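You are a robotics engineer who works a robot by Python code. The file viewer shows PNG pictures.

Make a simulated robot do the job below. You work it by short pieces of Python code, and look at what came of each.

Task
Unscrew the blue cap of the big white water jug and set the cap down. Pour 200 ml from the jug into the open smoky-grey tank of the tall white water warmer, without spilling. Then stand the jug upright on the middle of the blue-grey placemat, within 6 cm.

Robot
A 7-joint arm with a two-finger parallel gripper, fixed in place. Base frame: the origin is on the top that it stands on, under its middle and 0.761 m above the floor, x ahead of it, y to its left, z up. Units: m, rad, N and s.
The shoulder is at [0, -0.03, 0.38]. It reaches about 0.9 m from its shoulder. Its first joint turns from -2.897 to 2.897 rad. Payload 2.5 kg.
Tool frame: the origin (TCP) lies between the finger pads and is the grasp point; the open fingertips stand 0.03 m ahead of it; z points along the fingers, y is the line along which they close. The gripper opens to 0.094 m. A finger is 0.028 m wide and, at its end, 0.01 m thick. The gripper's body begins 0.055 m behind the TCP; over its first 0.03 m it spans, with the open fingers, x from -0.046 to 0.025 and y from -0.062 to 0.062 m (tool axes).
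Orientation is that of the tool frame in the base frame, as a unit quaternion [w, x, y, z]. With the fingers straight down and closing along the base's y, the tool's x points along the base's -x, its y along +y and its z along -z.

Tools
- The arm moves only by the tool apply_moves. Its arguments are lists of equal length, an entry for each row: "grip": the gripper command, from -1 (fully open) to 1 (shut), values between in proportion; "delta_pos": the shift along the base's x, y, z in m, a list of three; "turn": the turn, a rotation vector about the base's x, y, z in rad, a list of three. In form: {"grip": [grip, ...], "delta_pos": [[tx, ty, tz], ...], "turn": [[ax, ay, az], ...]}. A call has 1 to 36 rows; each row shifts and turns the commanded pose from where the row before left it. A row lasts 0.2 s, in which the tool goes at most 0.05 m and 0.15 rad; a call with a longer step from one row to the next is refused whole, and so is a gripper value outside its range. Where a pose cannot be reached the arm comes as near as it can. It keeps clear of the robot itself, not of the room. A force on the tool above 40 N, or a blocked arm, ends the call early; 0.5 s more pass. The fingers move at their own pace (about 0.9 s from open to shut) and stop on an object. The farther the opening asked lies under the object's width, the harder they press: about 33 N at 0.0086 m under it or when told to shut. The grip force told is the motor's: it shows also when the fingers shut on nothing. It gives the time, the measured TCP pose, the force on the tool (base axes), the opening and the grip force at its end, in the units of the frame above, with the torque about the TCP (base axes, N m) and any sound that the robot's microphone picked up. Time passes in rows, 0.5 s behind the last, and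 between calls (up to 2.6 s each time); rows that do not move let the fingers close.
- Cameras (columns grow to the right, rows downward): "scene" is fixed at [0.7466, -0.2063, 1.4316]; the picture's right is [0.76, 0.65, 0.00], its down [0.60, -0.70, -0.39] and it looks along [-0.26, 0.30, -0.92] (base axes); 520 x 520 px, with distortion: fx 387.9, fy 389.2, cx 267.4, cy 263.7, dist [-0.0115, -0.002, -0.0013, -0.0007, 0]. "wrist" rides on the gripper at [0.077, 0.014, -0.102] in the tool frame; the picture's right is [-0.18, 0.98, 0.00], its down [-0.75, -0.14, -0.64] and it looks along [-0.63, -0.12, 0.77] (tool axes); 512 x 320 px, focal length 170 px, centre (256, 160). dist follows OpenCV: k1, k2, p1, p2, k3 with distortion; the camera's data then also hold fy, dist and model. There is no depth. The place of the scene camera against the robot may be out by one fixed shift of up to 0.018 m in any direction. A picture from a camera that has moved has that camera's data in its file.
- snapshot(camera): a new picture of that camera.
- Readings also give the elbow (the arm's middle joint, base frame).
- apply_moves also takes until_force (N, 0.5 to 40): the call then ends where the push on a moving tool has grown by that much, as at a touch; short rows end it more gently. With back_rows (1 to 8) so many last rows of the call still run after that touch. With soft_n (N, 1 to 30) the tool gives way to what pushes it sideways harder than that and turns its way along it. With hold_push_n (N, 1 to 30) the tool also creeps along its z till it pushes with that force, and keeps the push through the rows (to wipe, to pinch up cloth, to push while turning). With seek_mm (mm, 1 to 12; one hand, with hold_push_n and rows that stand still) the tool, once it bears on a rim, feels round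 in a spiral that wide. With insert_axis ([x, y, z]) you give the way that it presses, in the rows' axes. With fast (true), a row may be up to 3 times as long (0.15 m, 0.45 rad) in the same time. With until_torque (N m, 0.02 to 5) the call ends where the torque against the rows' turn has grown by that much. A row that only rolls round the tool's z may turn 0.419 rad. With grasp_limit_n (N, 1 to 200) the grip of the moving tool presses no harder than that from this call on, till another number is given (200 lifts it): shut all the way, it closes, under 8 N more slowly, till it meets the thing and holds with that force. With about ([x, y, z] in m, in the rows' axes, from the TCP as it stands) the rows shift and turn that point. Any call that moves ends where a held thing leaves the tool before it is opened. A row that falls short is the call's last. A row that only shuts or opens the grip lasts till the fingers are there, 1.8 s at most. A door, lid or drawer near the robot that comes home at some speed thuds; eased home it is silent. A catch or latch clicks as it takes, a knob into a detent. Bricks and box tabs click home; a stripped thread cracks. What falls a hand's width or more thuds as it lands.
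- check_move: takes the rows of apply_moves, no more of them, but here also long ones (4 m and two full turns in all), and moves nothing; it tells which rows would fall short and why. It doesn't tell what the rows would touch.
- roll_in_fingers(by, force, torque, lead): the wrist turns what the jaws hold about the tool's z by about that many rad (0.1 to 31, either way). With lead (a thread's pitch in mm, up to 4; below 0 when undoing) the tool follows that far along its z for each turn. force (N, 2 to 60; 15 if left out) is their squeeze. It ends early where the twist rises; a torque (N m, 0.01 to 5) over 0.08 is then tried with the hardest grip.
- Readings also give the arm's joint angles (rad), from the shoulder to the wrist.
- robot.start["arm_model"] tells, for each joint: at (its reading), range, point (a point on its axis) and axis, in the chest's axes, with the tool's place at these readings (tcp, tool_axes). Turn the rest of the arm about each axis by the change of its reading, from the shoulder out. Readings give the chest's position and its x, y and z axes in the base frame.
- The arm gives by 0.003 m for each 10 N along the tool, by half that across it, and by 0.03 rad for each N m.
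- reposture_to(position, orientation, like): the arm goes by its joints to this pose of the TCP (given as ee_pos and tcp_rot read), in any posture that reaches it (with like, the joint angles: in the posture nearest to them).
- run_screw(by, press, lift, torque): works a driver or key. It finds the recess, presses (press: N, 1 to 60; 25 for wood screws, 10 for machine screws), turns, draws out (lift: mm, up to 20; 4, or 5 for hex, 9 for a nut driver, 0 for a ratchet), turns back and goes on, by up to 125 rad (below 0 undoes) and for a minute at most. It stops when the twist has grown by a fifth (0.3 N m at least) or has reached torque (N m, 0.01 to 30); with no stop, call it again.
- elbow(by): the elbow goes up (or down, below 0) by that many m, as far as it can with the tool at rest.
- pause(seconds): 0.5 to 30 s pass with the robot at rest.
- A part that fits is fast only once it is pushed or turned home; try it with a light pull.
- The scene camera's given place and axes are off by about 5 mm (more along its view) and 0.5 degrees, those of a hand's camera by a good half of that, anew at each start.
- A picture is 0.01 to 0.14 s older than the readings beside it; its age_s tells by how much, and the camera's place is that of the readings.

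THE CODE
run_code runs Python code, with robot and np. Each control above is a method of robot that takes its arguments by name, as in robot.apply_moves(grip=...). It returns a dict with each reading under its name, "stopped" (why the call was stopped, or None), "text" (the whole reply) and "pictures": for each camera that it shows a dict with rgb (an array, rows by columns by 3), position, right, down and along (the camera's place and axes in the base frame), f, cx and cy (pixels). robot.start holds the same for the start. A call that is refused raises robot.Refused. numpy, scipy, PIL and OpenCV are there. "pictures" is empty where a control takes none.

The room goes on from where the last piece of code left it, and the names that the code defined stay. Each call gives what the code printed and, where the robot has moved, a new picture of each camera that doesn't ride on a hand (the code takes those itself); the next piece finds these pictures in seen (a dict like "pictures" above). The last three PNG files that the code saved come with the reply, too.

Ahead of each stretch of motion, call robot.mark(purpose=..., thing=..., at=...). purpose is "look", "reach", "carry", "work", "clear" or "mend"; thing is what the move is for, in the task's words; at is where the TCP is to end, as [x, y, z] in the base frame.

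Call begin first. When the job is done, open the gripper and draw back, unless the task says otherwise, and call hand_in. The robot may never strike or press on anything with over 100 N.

Request:
begin()

```text
The code runs in /workdir/runs/start0.
clock: 0.0
ee_pos: [0.3211, -0.0268, 0.6557]
tcp_rot: [0.0, 0.001, 1.0, 0.0]
contact_force: [0.1, 0.4, 0.6]
moment: [0.0, 0.0, 0.01]
opening: 0.0943
grip_force: 0.0
joint angles: [-0.01, -0.061, 0.0, 1.393, 0.0, 1.81, 0.009]
elbow: [0.0149, -0.0289, 0.7458]
chest position: [-0.0003, -0.0011, 0.3808]
chest axes: [[1.0, 0.0, 0.0], [0.0, 1.0, 0.0], [0.0, 0.0, 1.0]]
at 0 s; pictures: scene
```

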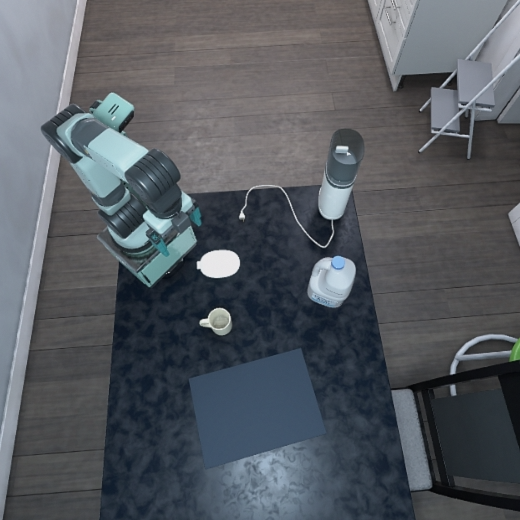

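```python
import numpy as np, cv2, json
from PIL import Image
print({k:(v if k!='pictures' else None) for k,v in robot.start.items()})
sc=robot.start['pictures']['scene']
print({k:v for k,v in sc.items() if k!='rgb'})
im=Image.fromarray(sc['rgb'])
im.crop((280,110,400,330)).resize((840,1540),Image.BICUBIC).save('a.png')
im.resize((1300,1300),Image.BICUBIC).save('b.png')
r=robot.snapshot(camera='wrist')
w=r['pictures']['wrist']
print({k:v for k,v in w.items() if k!='rgb'})
Image.fromarray(w['rgb']).resize((1536,960),Image.BICUBIC).save('c.png')
```

```text
{'stopped': None, 'text': 'clock: 0.0\nee_pos: [0.3211, -0.0268, 0.6557]\ntcp_rot: [0.0, 0.001, 1.0, 0.0]\ncontact_force: [0.1, 0.4, 0.6]\nmoment: [0.0, 0.0, 0.01]\nopening: 0.0943\ngrip_force: 0.0\njoint angles: [-0.01, -0.061, 0.0, 1.393, 0.0, 1.81, 0.009]\nelbow: [0.0149, -0.0289, 0.7458]\nchest position: [-0.0003, -0.0011, 0.3808]\nchest axes: [[1.0, 0.0, 0.0], [0.0, 1.0, 0.0], [0.0, 0.0, 1.0]]', 'clock': 0.0, 'ee_pos': [0.3211, -0.0268, 0.6557], 'tcp_rot': [0.0, 0.001, 1.0, 0.0], 'contact_force': [0.1, 0.4, 0.6], 'moment': [0.0, 0.0, 0.01], 'opening': 0.0943, 'grip_force': 0.0, 'joint angles': [-0.01, -0.061, 0.0, 1.393, 0.0, 1.81, 0.009], 'elbow': [0.0149, -0.0289, 0.7458], 'chest position': [-0.0003, -0.0011, 0.3808], 'chest axes': [[1.0, 0.0, 0.0], [0.0, 1.0, 0.0], [0.0, 0.0, 1.0]], 'pictures': None, 'arm_model': {'at': [-0.0103, -0.06021, -0.0007, 1.39207, 0.0, 1.80973, 0.0096], 'range': [[-2.86234, 2.86234], [-1.46608, 2.05949], [-2.56563, 2.56563], [0.03491, 2.56563], [-2.86234, 2.86234], [-2.00713, 2.00713], [-3.00197, 3.00197]], 'point': [[0.0, -0.03, -0.11], [0.0, -0.03, 0.0], [-0.0066, -0.0301, 0.1095], [0.0152, -0.0299, 0.3673], [0.1072, -0.029, 0.4281], [0.3214, -0.0269, 0.4803], [0.3214, -0.0269, 0.4103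]], 'axis': [[0.0, 0.0, -1.0], [-0.0103, 0.9999, 0.0], [-0.0603, -0.0006, 0.9982], [-0.0096, 1.0, 0.0], [0.9715, 0.0093, 0.2367], [-0.0096, 1.0, 0.0], [0.0, 0.0, -1.0]], 'slides': [False, False, False, False, False, False, False], 'tcp': [0.3214, -0.0269, 0.2753], 'tool_axes': [[-1.0, 0.0, 0.0], [0.0, 1.0, 0.0], [0.0, 0.0, -1.0]]}}
{'position': array([ 0.7466, -0.2063,  1.4316]), 'right': array([0.7589, 0.6512, 0.    ]), 'down': array([ 0.5986, -0.6976, -0.3937]), 'along': array([-0.2564,  0.2988, -0.9193]), 'f': 387.9, 'cx': 267.4, 'cy': 263.7, 'fy': 389.2, 'dist': array([-0.0115, -0.002 , -0.0013, -0.0007,  0.    ]), 'model': 'radial', 'age_s': 0.094}
{'position': array([ 0.2446, -0.0135,  0.758 ]), 'right': array([ 1.846e-01,  9.828e-01, -1.000e-04]), 'down': array([ 0.753 , -0.1413,  0.6427]), 'along': array([ 0.6316, -0.1188, -0.7661]), 'f': 170.0, 'cx': 256.0, 'cy': 160.0, 'age_s': 0.085}
at 0 s; pictures: a.png, b.png, c.png
```

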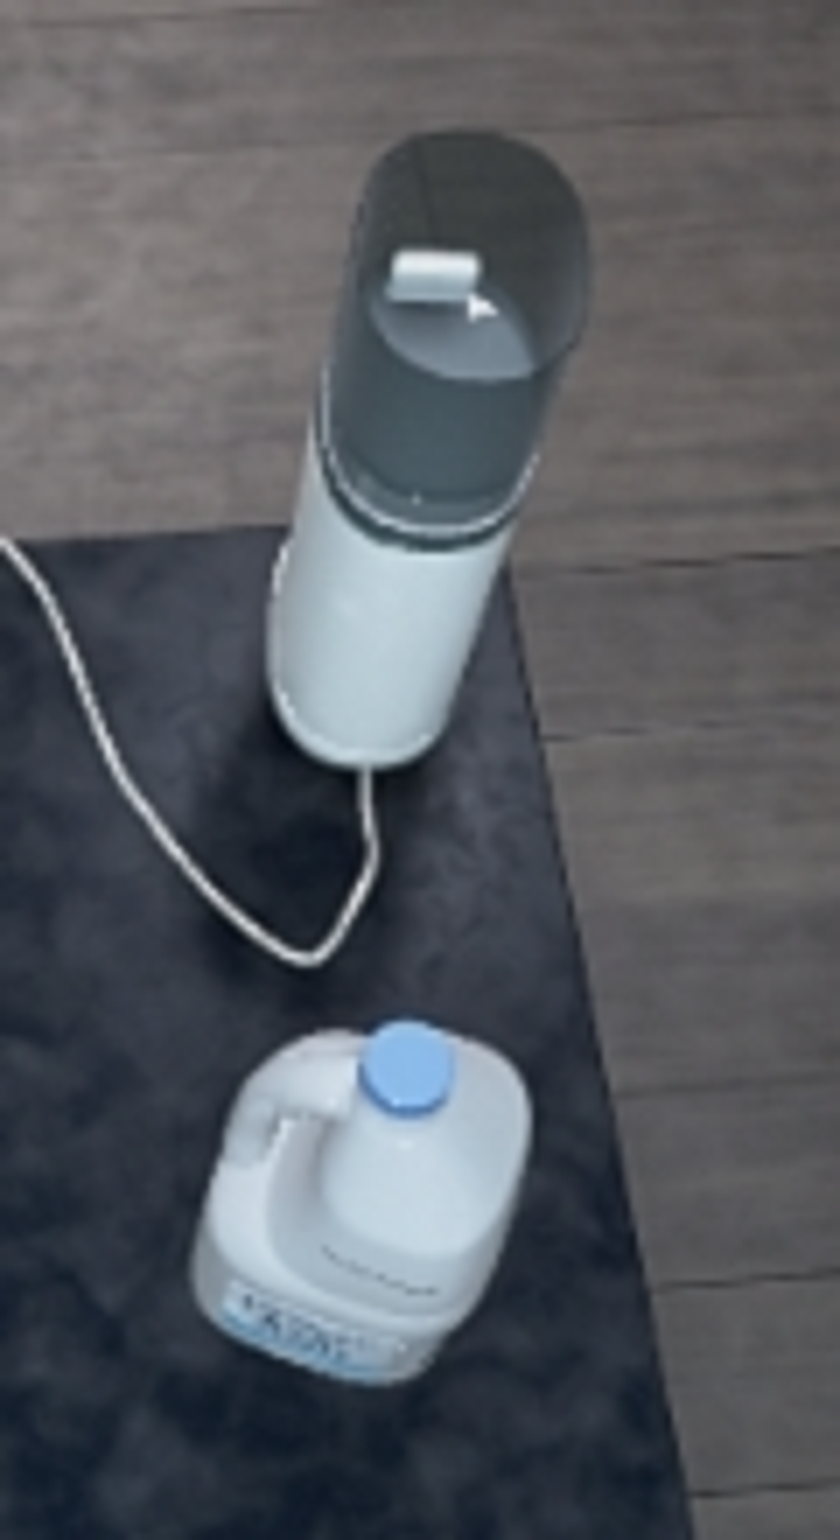

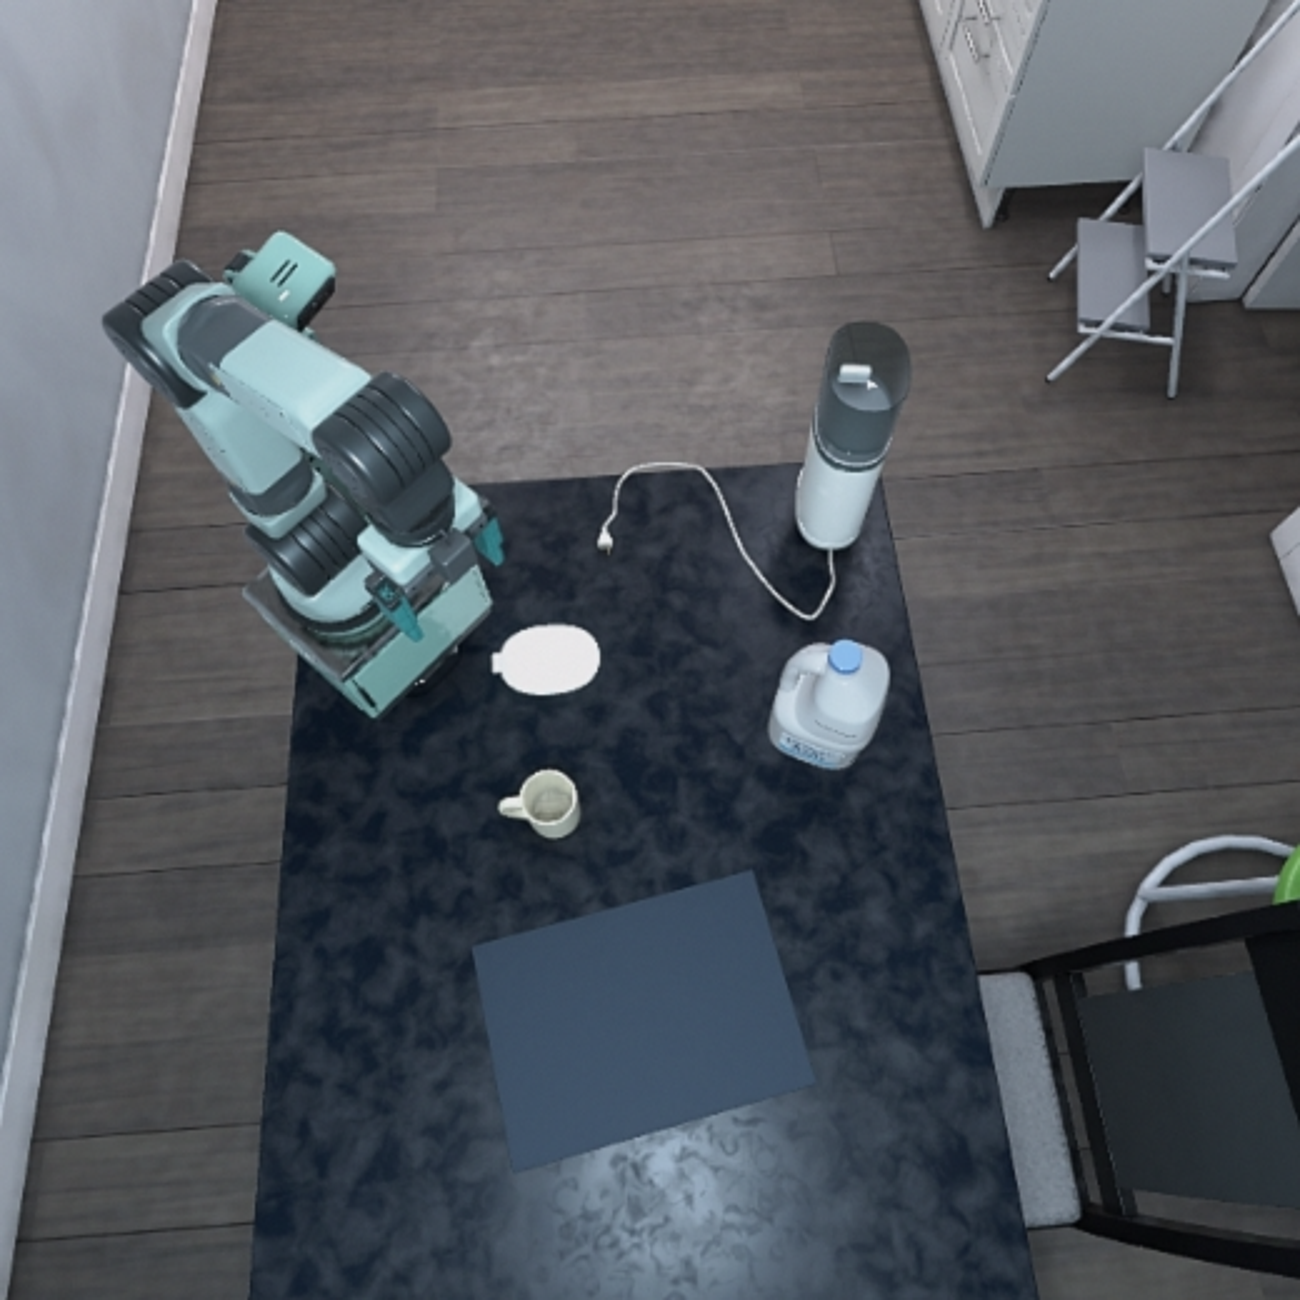

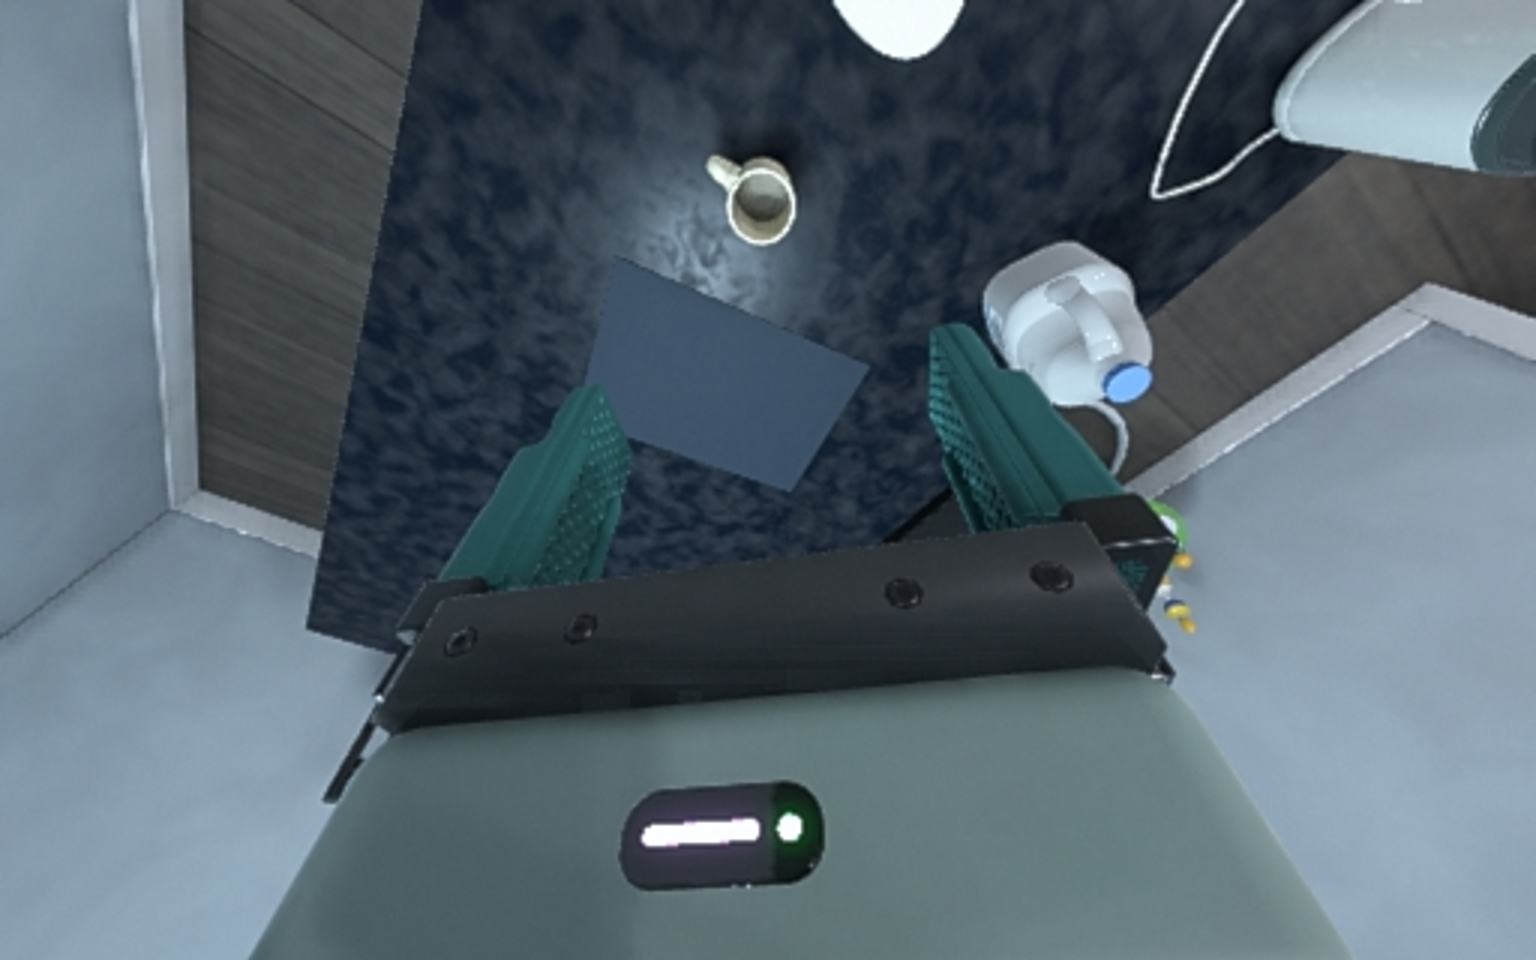

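```python
from scipy.spatial.transform import Rotation as Rot
np.set_printoptions(precision=4,suppress=True)
def ray(c,u,v):
    fy=c.get('fy',c['f'])
    if c.get('dist') is not None:
        K=np.array([[c['f'],0,c['cx']],[0,fy,c['cy']],[0,0,1]])
        x,y=cv2.undistortPoints(np.array([[[u,v]]],float),K,np.array(c['dist'],float))[0,0]
    else:
        x,y=(u-c['cx'])/c['f'],(v-c['cy'])/fy
    d=np.array(c['along'])+x*np.array(c['right'])+y*np.array(c['down'])
    return np.array(c['position'],float),d/np.linalg.norm(d)
def onz(c,u,v,z=0):
    p,d=ray(c,u,v); return p+d*(z-p[2])/d[2]
def proj(c,P):
    P=np.atleast_2d(P)-np.array(c['position'])
    x=P@np.array(c['right']);y=P@np.array(c['down']);z=P@np.array(c['along'])
    x=x/z;y=y/z
    if c.get('dist') is not None:
        k1,k2,p1,p2,k3=c['dist'];r2=x*x+y*y;s=1+k1*r2+k2*r2**2+k3*r2**3
        x,y=x*s+2*p1*x*y+p2*(r2+2*x*x),y*s+p1*(r2+2*y*y)+2*p2*x*y
    return np.stack([c['cx']+c['f']*x,c['cy']+c.get('fy',c['f'])*y],-1)
def tri(*obs):
    A=np.zeros((3,3));b=np.zeros(3);rs=[]
    for c,u,v in obs:
        p,d=ray(c,u,v);M=np.eye(3)-np.outer(d,d);A+=M;b+=M@p;rs.append((p,M))
    X=np.linalg.solve(A,b)
    return X,[float(np.linalg.norm(M@(X-p))) for p,M in rs]
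def crop(c,box,s,name):
    Image.fromarray(c['rgb']).crop(box).resize(((box[2]-box[0])*s,(box[3]-box[1])*s),Image.BICUBIC).save(name)
sc0=sc;w0=w
def b2(u,v,s=2.5): return ((u+.5)/s-.5,(v+.5)/s-.5)
print('cap',tri((sc,*b2(845,655)),(w,*b2(1127,383,3))))
print('mat A',tri((sc,*b2(473,947)),(w,*b2(616,256,3))),onz(sc,*b2(473,947)),onz(w,*b2(616,256,3)))
print('mat B',tri((sc,*b2(752,870)),(w,*b2(869,366,3))),onz(sc,*b2(752,870)),onz(w,*b2(869,366,3)))
print('mat C',tri((sc,*b2(815,1083)),(w,*b2(791,492,3))),onz(sc,*b2(815,1083)),onz(w,*b2(791,492,3)))
print('mat D',onz(sc,*b2(513,1172)))
print('mug',tri((sc,*b2(550,797)),(w,*b2(762,206,3))))
print('lid',onz(sc,*b2(550,660)))
print('cord',tri((sc,*b2(811,618)),(w,*b2(1157,196,3))))
print('cord in',tri((sc,*b2(831,548)),(w,*b2(1279,130,3))))
print('table corners',onz(sc,*b2(880,460)),onz(sc,*b2(1035,1290)),onz(sc,*b2(500,483)),onz(sc,*b2(250,1290)),onz(sc,*b2(297,660)))
crop(w,(310,60,410,150),12,'a.png')
crop(sc,(295,245,370,315),14,'b.png')
crop(sc,(310,120,375,230),12,'c.png')
```

```text
cap (array([0.5918, 0.3277, 0.2574]), [0.003939237578126227, 0.003939237578126319])
mat A (array([ 0.4224, -0.2638,  0.0008]), [0.0035483887666720006, 0.003548388766671944]) [ 0.4243 -0.2609  0.    ] [ 0.4208 -0.2672  0.    ]
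mat B (array([0.6577, 0.0785, 0.0042]), [0.0045448951447025, 0.004544895144702548]) [0.6581 0.084  0.    ] [0.6589 0.0745 0.    ]
mat C (array([ 0.902 , -0.0892,  0.0055]), [0.003928023076513541, 0.003928023076513487]) [ 0.9036 -0.0849  0.    ] [ 0.9054 -0.0936  0.    ]
mat D [ 0.6674 -0.4293  0.    ]
mug (array([ 0.3799, -0.0439,  0.0892]), [0.0035627480928076233, 0.003562748092807685])
lid [0.202  0.1343 0.    ]
cord (array([0.4777, 0.4594, 0.0104]), [0.0022634666721146903, 0.0022634666721147484])
cord in (array([0.4266, 0.5801, 0.0165]), [0.003227431385381991, 0.003227431385382035])
table corners [0.3805 0.7908 0.    ] [ 1.2631 -0.0962  0.    ] [-0.0938  0.3206  0.    ] [ 0.5087 -0.7432  0.    ] [-0.1065 -0.1308  0.    ]
at 0 s; pictures: a.png, b.png, c.png
```

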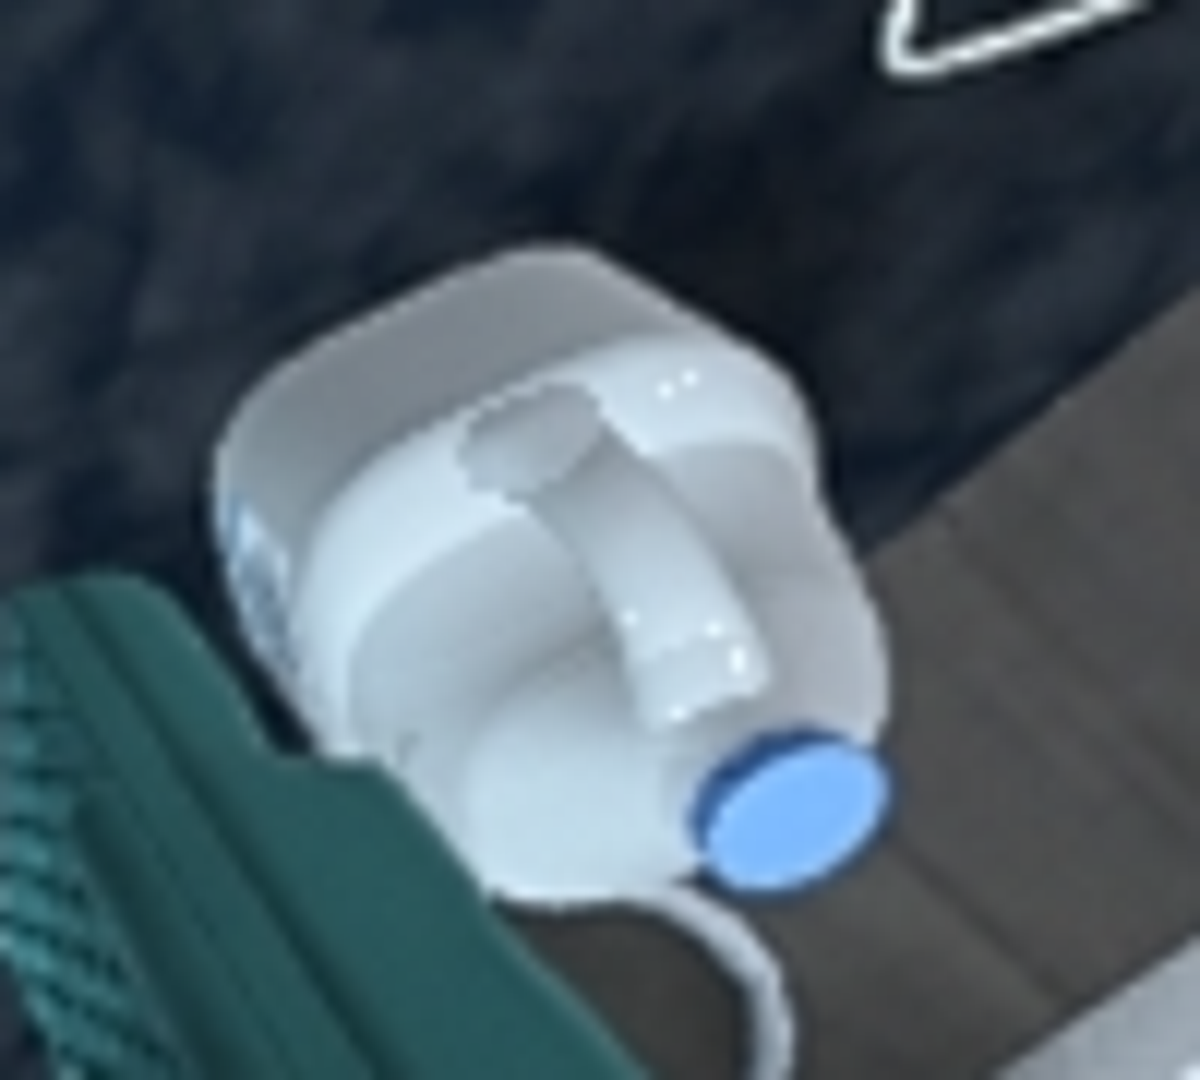

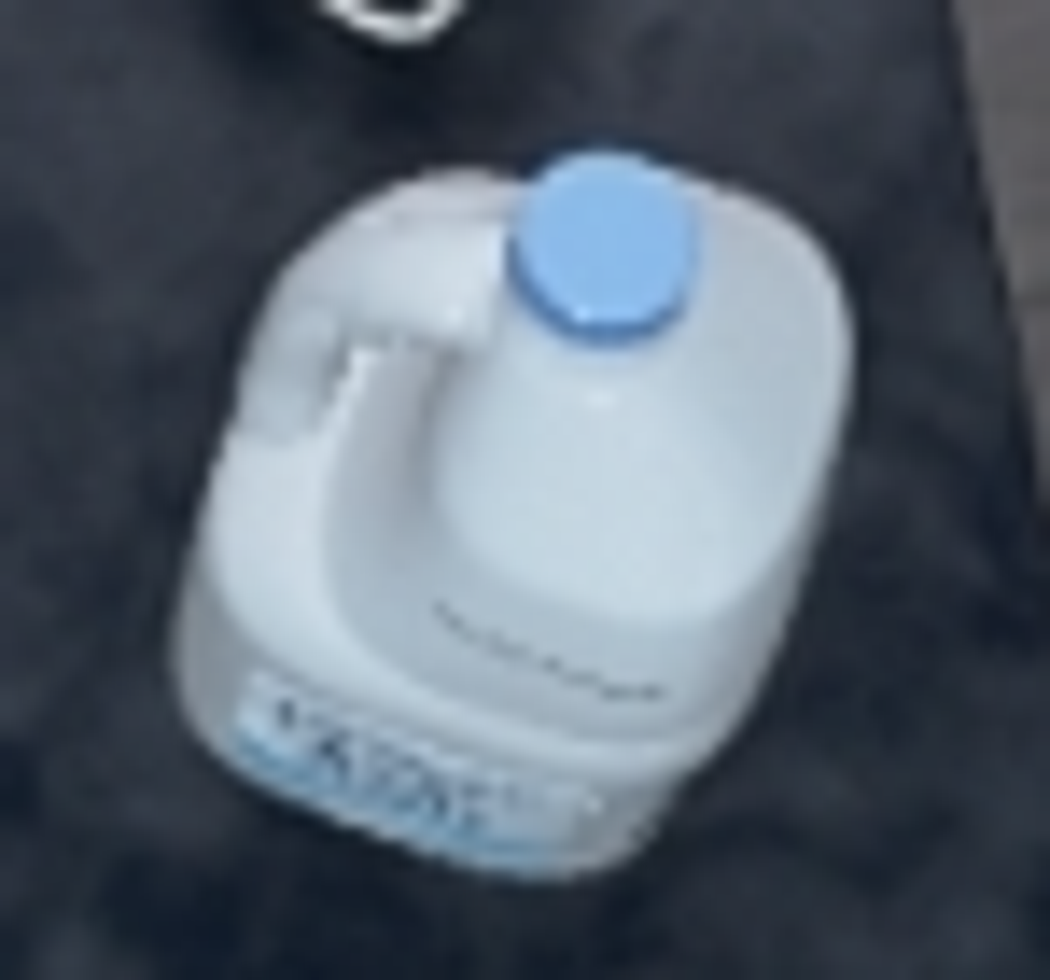

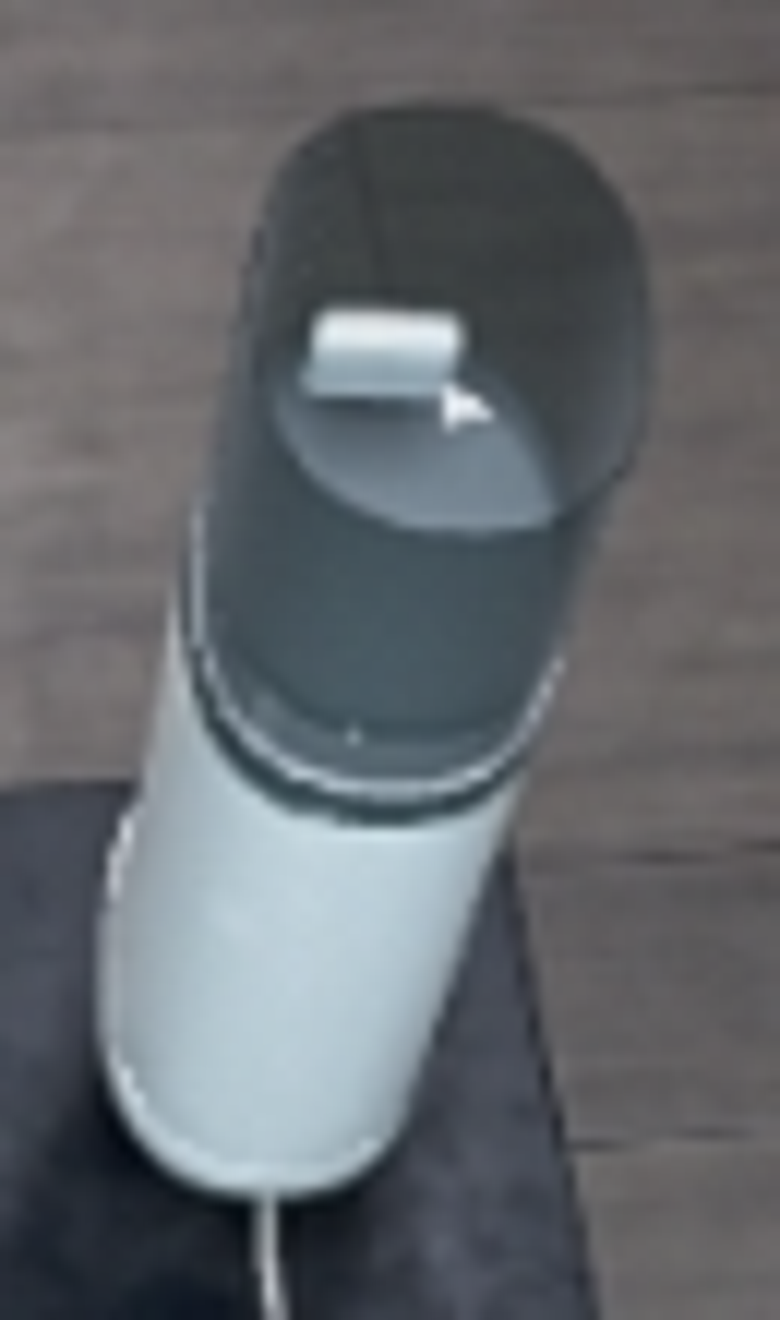

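```python
def cp(u,v,box,s): return (box[0]+(u+.5)/s-.5, box[1]+(v+.5)/s-.5)
g=sc['rgb'].astype(float).mean(2)
m=(g>170).astype(np.uint8); m[:245]=0;m[283:]=0;m[:,:194]=0;m[:,245:]=0
cs,_=cv2.findContours(m,cv2.RETR_EXTERNAL,cv2.CHAIN_APPROX_NONE);c=max(cs,key=len)[:,0]
P=np.array([onz(sc,u,v,0.008) for u,v in c]); print('lid',cv2.minAreaRect((P[:,:2]*1000).astype(np.float32)))
bx=(310,120,375,230)
rim=[(440,100),(340,120),(275,180),(255,260),(270,380),(310,465),(380,515),(470,530),(555,515),(630,460),(655,370),(645,250),(600,170),(520,118)]
for z in (0.36,0.40,0.44,0.48):
    P=np.array([onz(sc,*cp(u,v,bx,12),z) for u,v in rim]); print(z,cv2.fitEllipse((P[:,:2]*1000).astype(np.float32)))
base=[(100,1000),(115,1090),(170,1170),(260,1198),(350,1180),(400,1130)]
print(np.array([onz(sc,*cp(u,v,bx,12),0.005) for u,v in base]))
# jug
bs=(295,245,370,315);bw=(310,60,410,150)
print('handle foot',tri((sc,*cp(262,425,bs,14)),(w,*cp(530,420,bw,12))))
print('handle top',tri((sc,*cp(485,270,bs,14)),(w,*cp(705,700,bw,12))))
print('cap',tri((sc,*cp(607,238,bs,14)),(w,*cp(797,815,bw,12))))
print('base pts sc',np.array([onz(sc,*cp(u,v,bs,14),0.008) for u,v in [(172,660),(200,750),(280,805),(400,850),(540,882),(620,860)]]))
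print('base pts w',np.array([onz(w,*cp(u,v,bw,12),0.008) for u,v in [(218,470),(280,365),(400,300),(500,250),(570,245),(610,265)]]))
print('capdia',np.linalg.norm(onz(sc,*cp(517,238,bs,14),.257)-onz(sc,*cp(698,238,bs,14),.257)))
crop(w,(400,0,512,80),10,'a.png')
crop(sc,(185,240,255,345),10,'b.png')
```

```text
lid ((198.64810180664062, 129.15682983398438), (168.3557891845703, 116.94471740722656), 40.65650939941406)
0.36 ((369.2191162109375, 658.659423828125), (118.77843475341797, 157.6676025390625), 39.359840393066406)
0.4 ((383.3057556152344, 626.372802734375), (114.3447494506836, 151.78225708007812), 39.35985565185547)
0.44 ((397.39239501953125, 594.0861206054688), (109.91106414794922, 145.89695739746094), 39.359867095947266)
0.48 ((411.4790344238281, 561.7994995117188), (105.4773941040039, 140.0116424560547), 39.3598518371582)
[[0.3289 0.6129 0.005 ]
 [0.3556 0.5871 0.005 ]
 [0.3901 0.574  0.005 ]
 [0.4209 0.5856 0.005 ]
 [0.4406 0.612  0.005 ]
 [0.442  0.6398 0.005 ]]
handle foot (array([0.5328, 0.3045, 0.1055]), [0.003753839662284821, 0.0037538396622847753])
handle top (array([0.5705, 0.3163, 0.2264]), [0.004439546959557318, 0.004439546959557297])
cap (array([0.5919, 0.3287, 0.2584]), [0.0034695828037673787, 0.003469582803767305])
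base pts sc [[0.542  0.2667 0.008 ]
 [0.5641 0.2512 0.008 ]
 [0.5905 0.2531 0.008 ]
 [0.6232 0.2644 0.008 ]
 [0.6577 0.282  0.008 ]
 [0.6706 0.3012 0.008 ]]
base pts w [[0.5738 0.2471 0.008 ]
 [0.5391 0.2657 0.008 ]
 [0.524  0.3048 0.008 ]
 [0.5133 0.3363 0.008 ]
 [0.516  0.3597 0.008 ]
 [0.5254 0.3746 0.008 ]]
capdia 0.042766487877751974
at 0 s; pictures: a.png, b.png
```

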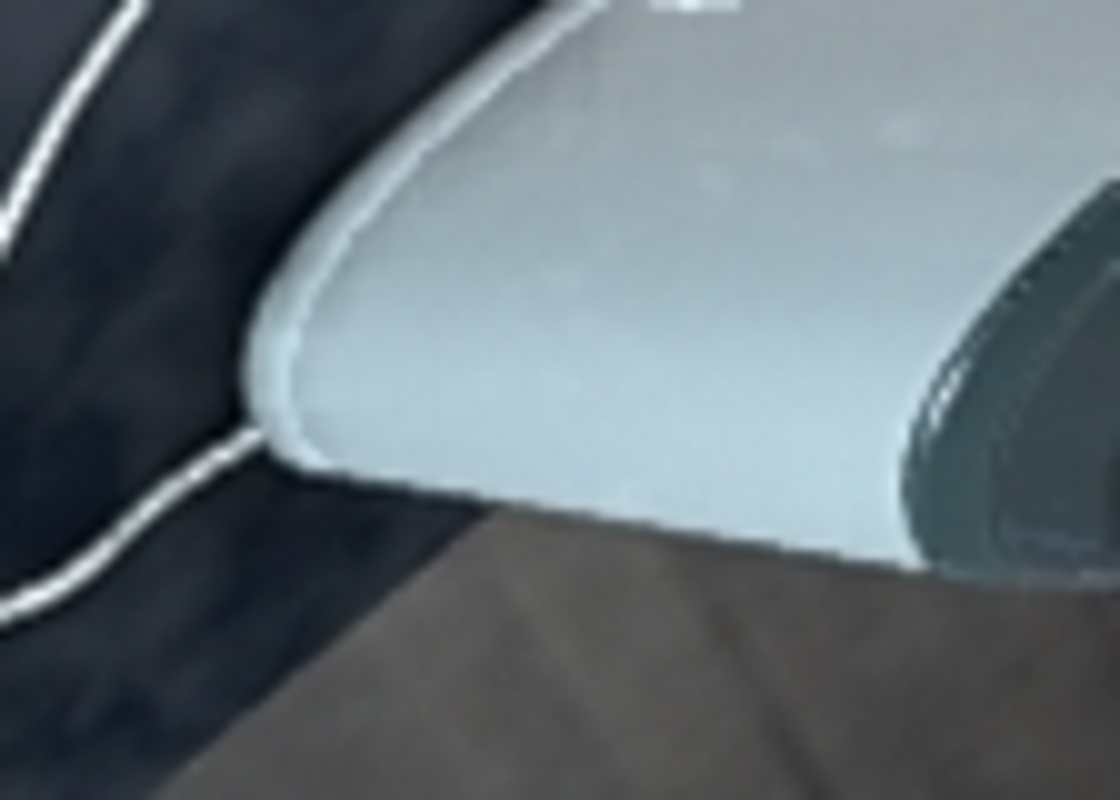

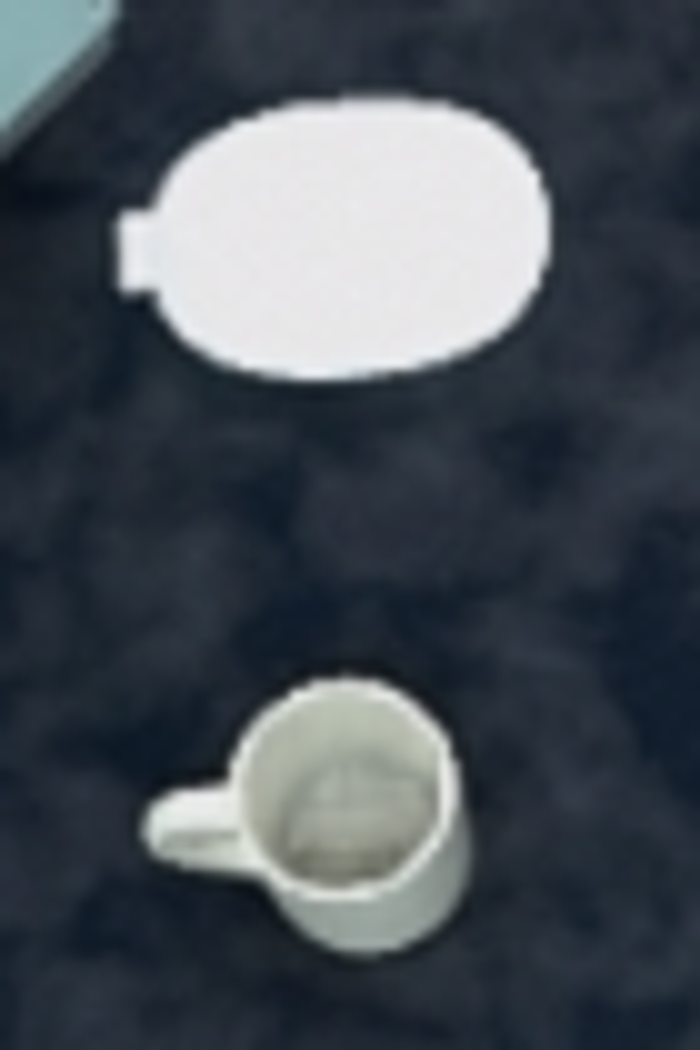

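```python
def q2R(q): return Rot.from_quat([q[1],q[2],q[3],q[0]])
def R2q(R): x,y,z,w_=R.as_quat(); return [w_,x,y,z]
Rdown=Rot.from_matrix(np.array([[-1,0,0],[0,1,0],[0,0,-1.]]))
def Rz(d): return Rot.from_euler('z',d,degrees=True)
S={'p':np.array(robot.start['ee_pos']),'R':q2R(robot.start['tcp_rot']),'g':-1.0,'r':robot.start}
def upd(r,show=True):
    S['p']=np.array(r['ee_pos']);S['R']=q2R(r['tcp_rot']);S['r']=r
    if show: print(r['text'])
    return r
from scipy.interpolate import CubicSpline
from scipy.spatial.transform import RotationSpline, Slerp
def plan(way,vmax=0.04,wmax=0.12,g=None,p0=None,R0=None,nmin=3,ease=True):
    """way: list of (p,R). smooth path from the present pose, rows eased"""
    p0=S['p'] if p0 is None else p0; R0=S['R'] if R0 is None else R0
    Ps=[np.array(p0)]+[np.array(a,float) for a,b in way]; Rs=[R0]+[b for a,b in way]
    L=[max(np.linalg.norm(Ps[i+1]-Ps[i])/vmax,(Rs[i+1]*Rs[i].inv()).magnitude()/wmax,1e-3) for i in range(len(way))]
    t=np.r_[0,np.cumsum(L)]
    from scipy.interpolate import PchipInterpolator
    fp=PchipInterpolator(t,np.array(Ps)) ; fr=Slerp(t,Rot.concatenate(Rs))
    n=max(nmin,int(np.ceil(t[-1])))
    while True:
        k=np.ones(n)
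        if ease:
            e=min(3,n//2)
            for i in range(e): k[i]=k[-1-i]=(i+1)/(e+1)
        s=np.r_[0,np.cumsum(k)]/k.sum()*t[-1]; s[-1]=t[-1]
        P=fp(s);R=fr(s)
        dp=np.diff(P,axis=0);dr=np.array([(R[i+1]*R[i].inv()).as_rotvec() for i in range(n)])
        if np.linalg.norm(dp,axis=1).max()<=vmax*1.02 and np.linalg.norm(dr,axis=1).max()<=wmax*1.02: break
        n+=1
    gg=np.linspace(S['g'],S['g'] if g is None else g,n+1)[1:]
    return dict(grip=[float(x) for x in gg],delta_pos=dp.tolist(),turn=dr.tolist())
def go(rows,show=True,**kw):
    r=robot.apply_moves(**rows,**kw); S['g']=rows['grip'][-1]; return upd(r,show)
def snap(name=None,s=3):
    c=robot.snapshot(camera='wrist')['pictures']['wrist']
    if name: Image.fromarray(c['rgb']).resize((512*s,320*s),Image.BICUBIC).save(name)
    return c
tgt=[0.44,0.16,0.54]
rows=plan([(tgt,Rz(45)*Rdown)])
print(len(rows['grip']),robot.check_move(**rows)['text'])
robot.mark(purpose='reach',thing='blue cap of the water jug',at=[0.592,0.328,0.275])
r=go(rows)
print(r['pictures'].keys())
w1=snap('a.png')
```

```text
10 every row is in reach
clock: 2.5
ee_pos: [0.4399, 0.1611, 0.541]
tcp_rot: [0.002, -0.383, 0.924, 0.0]
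contact_force: [-0.1, 0.5, 0.3]
moment: [0.0, 0.02, -0.04]
opening: 0.0943
grip_force: 0.1
joint angles: [-0.25, 0.333, 0.23, 1.264, -0.077, 1.552, -0.319]
elbow: [0.1478, 0.0149, 0.7143]
joints allow a turn about the tool's z of: [3.491, -2.793]
chest position: [-0.0003, -0.0011, 0.3808]
chest axes: [[1.0, 0.0, 0.0], [0.0, 1.0, 0.0], [0.0, 0.0, 1.0]]
dict_keys([])
at 2 s; pictures: scene, a.png
```

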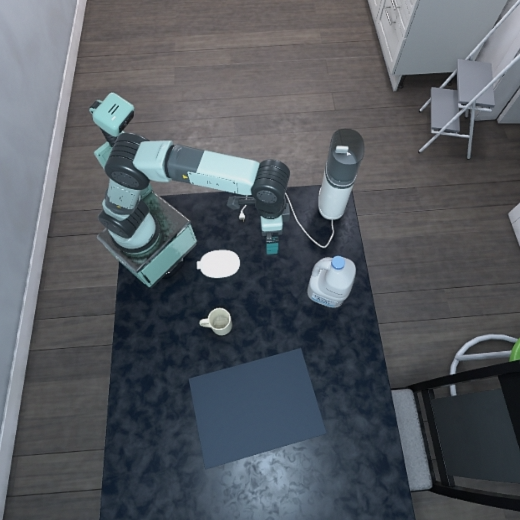

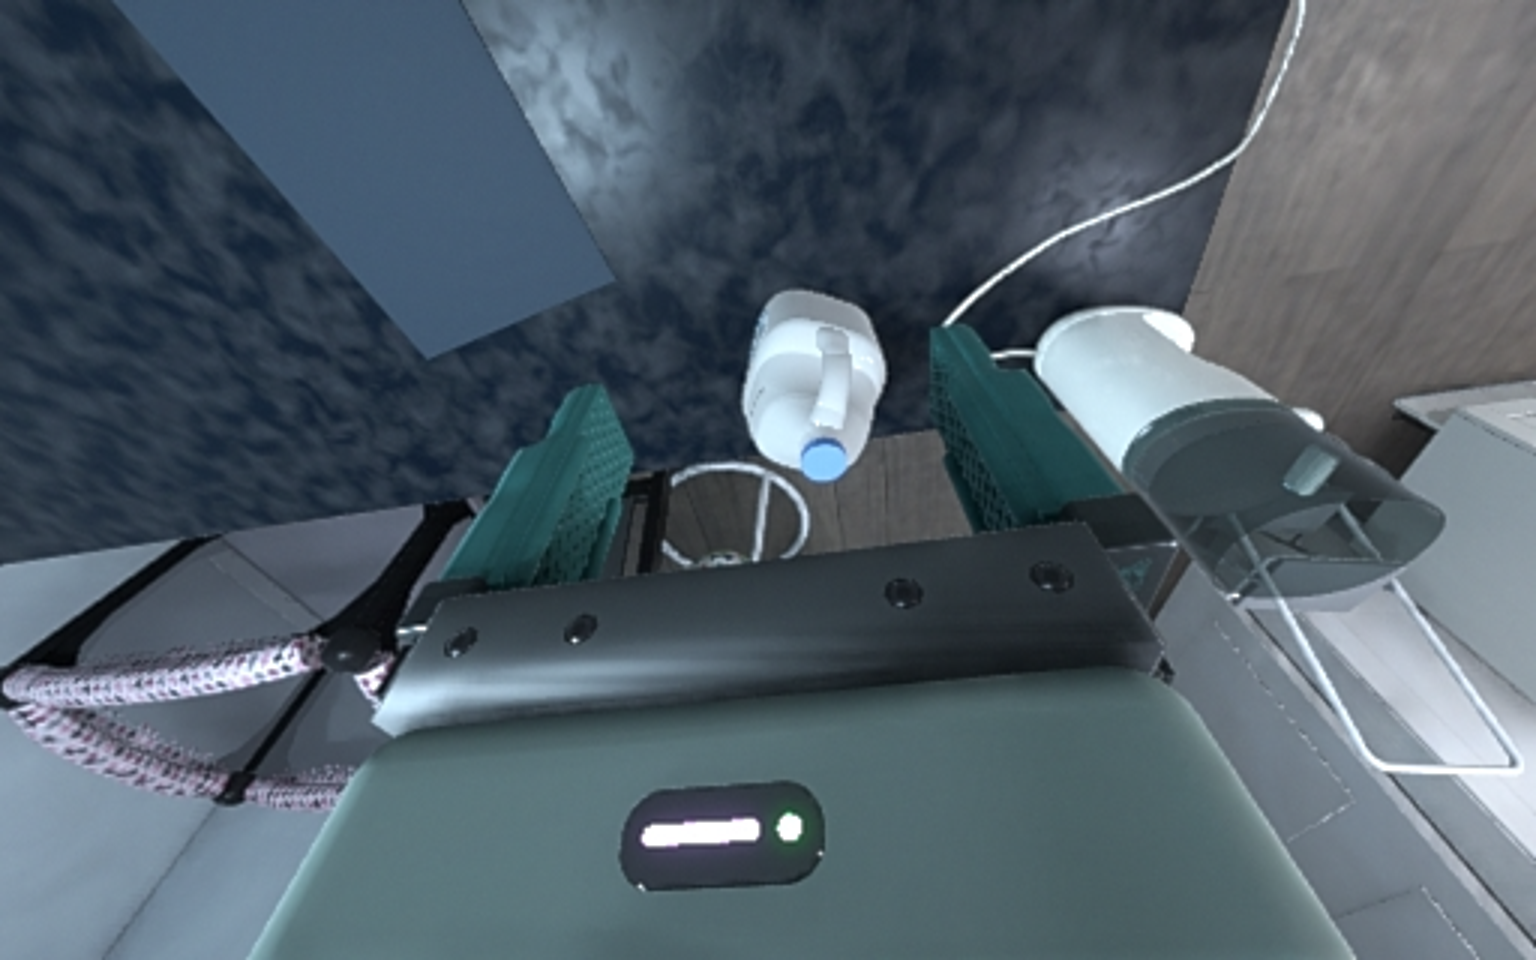

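```python
def avg(cam,n=6):
    cs=[robot.snapshot(camera=cam)['pictures'][cam] for i in range(n)]
    c=dict(cs[-1]);c['rgb']=np.mean([x['rgb'].astype(float) for x in cs],0).round().astype(np.uint8);return c
w1=avg('wrist');sc1=avg('scene')
print(S['r']['clock'])
crop(w1,(335,90,495,210),9,'a.png')
crop(w1,(235,88,310,168),14,'b.png')
crop(sc1,(315,122,370,192),18,'c.png')
```

```text
2.5
at 2 s; pictures: a.png, b.png, c.png
```

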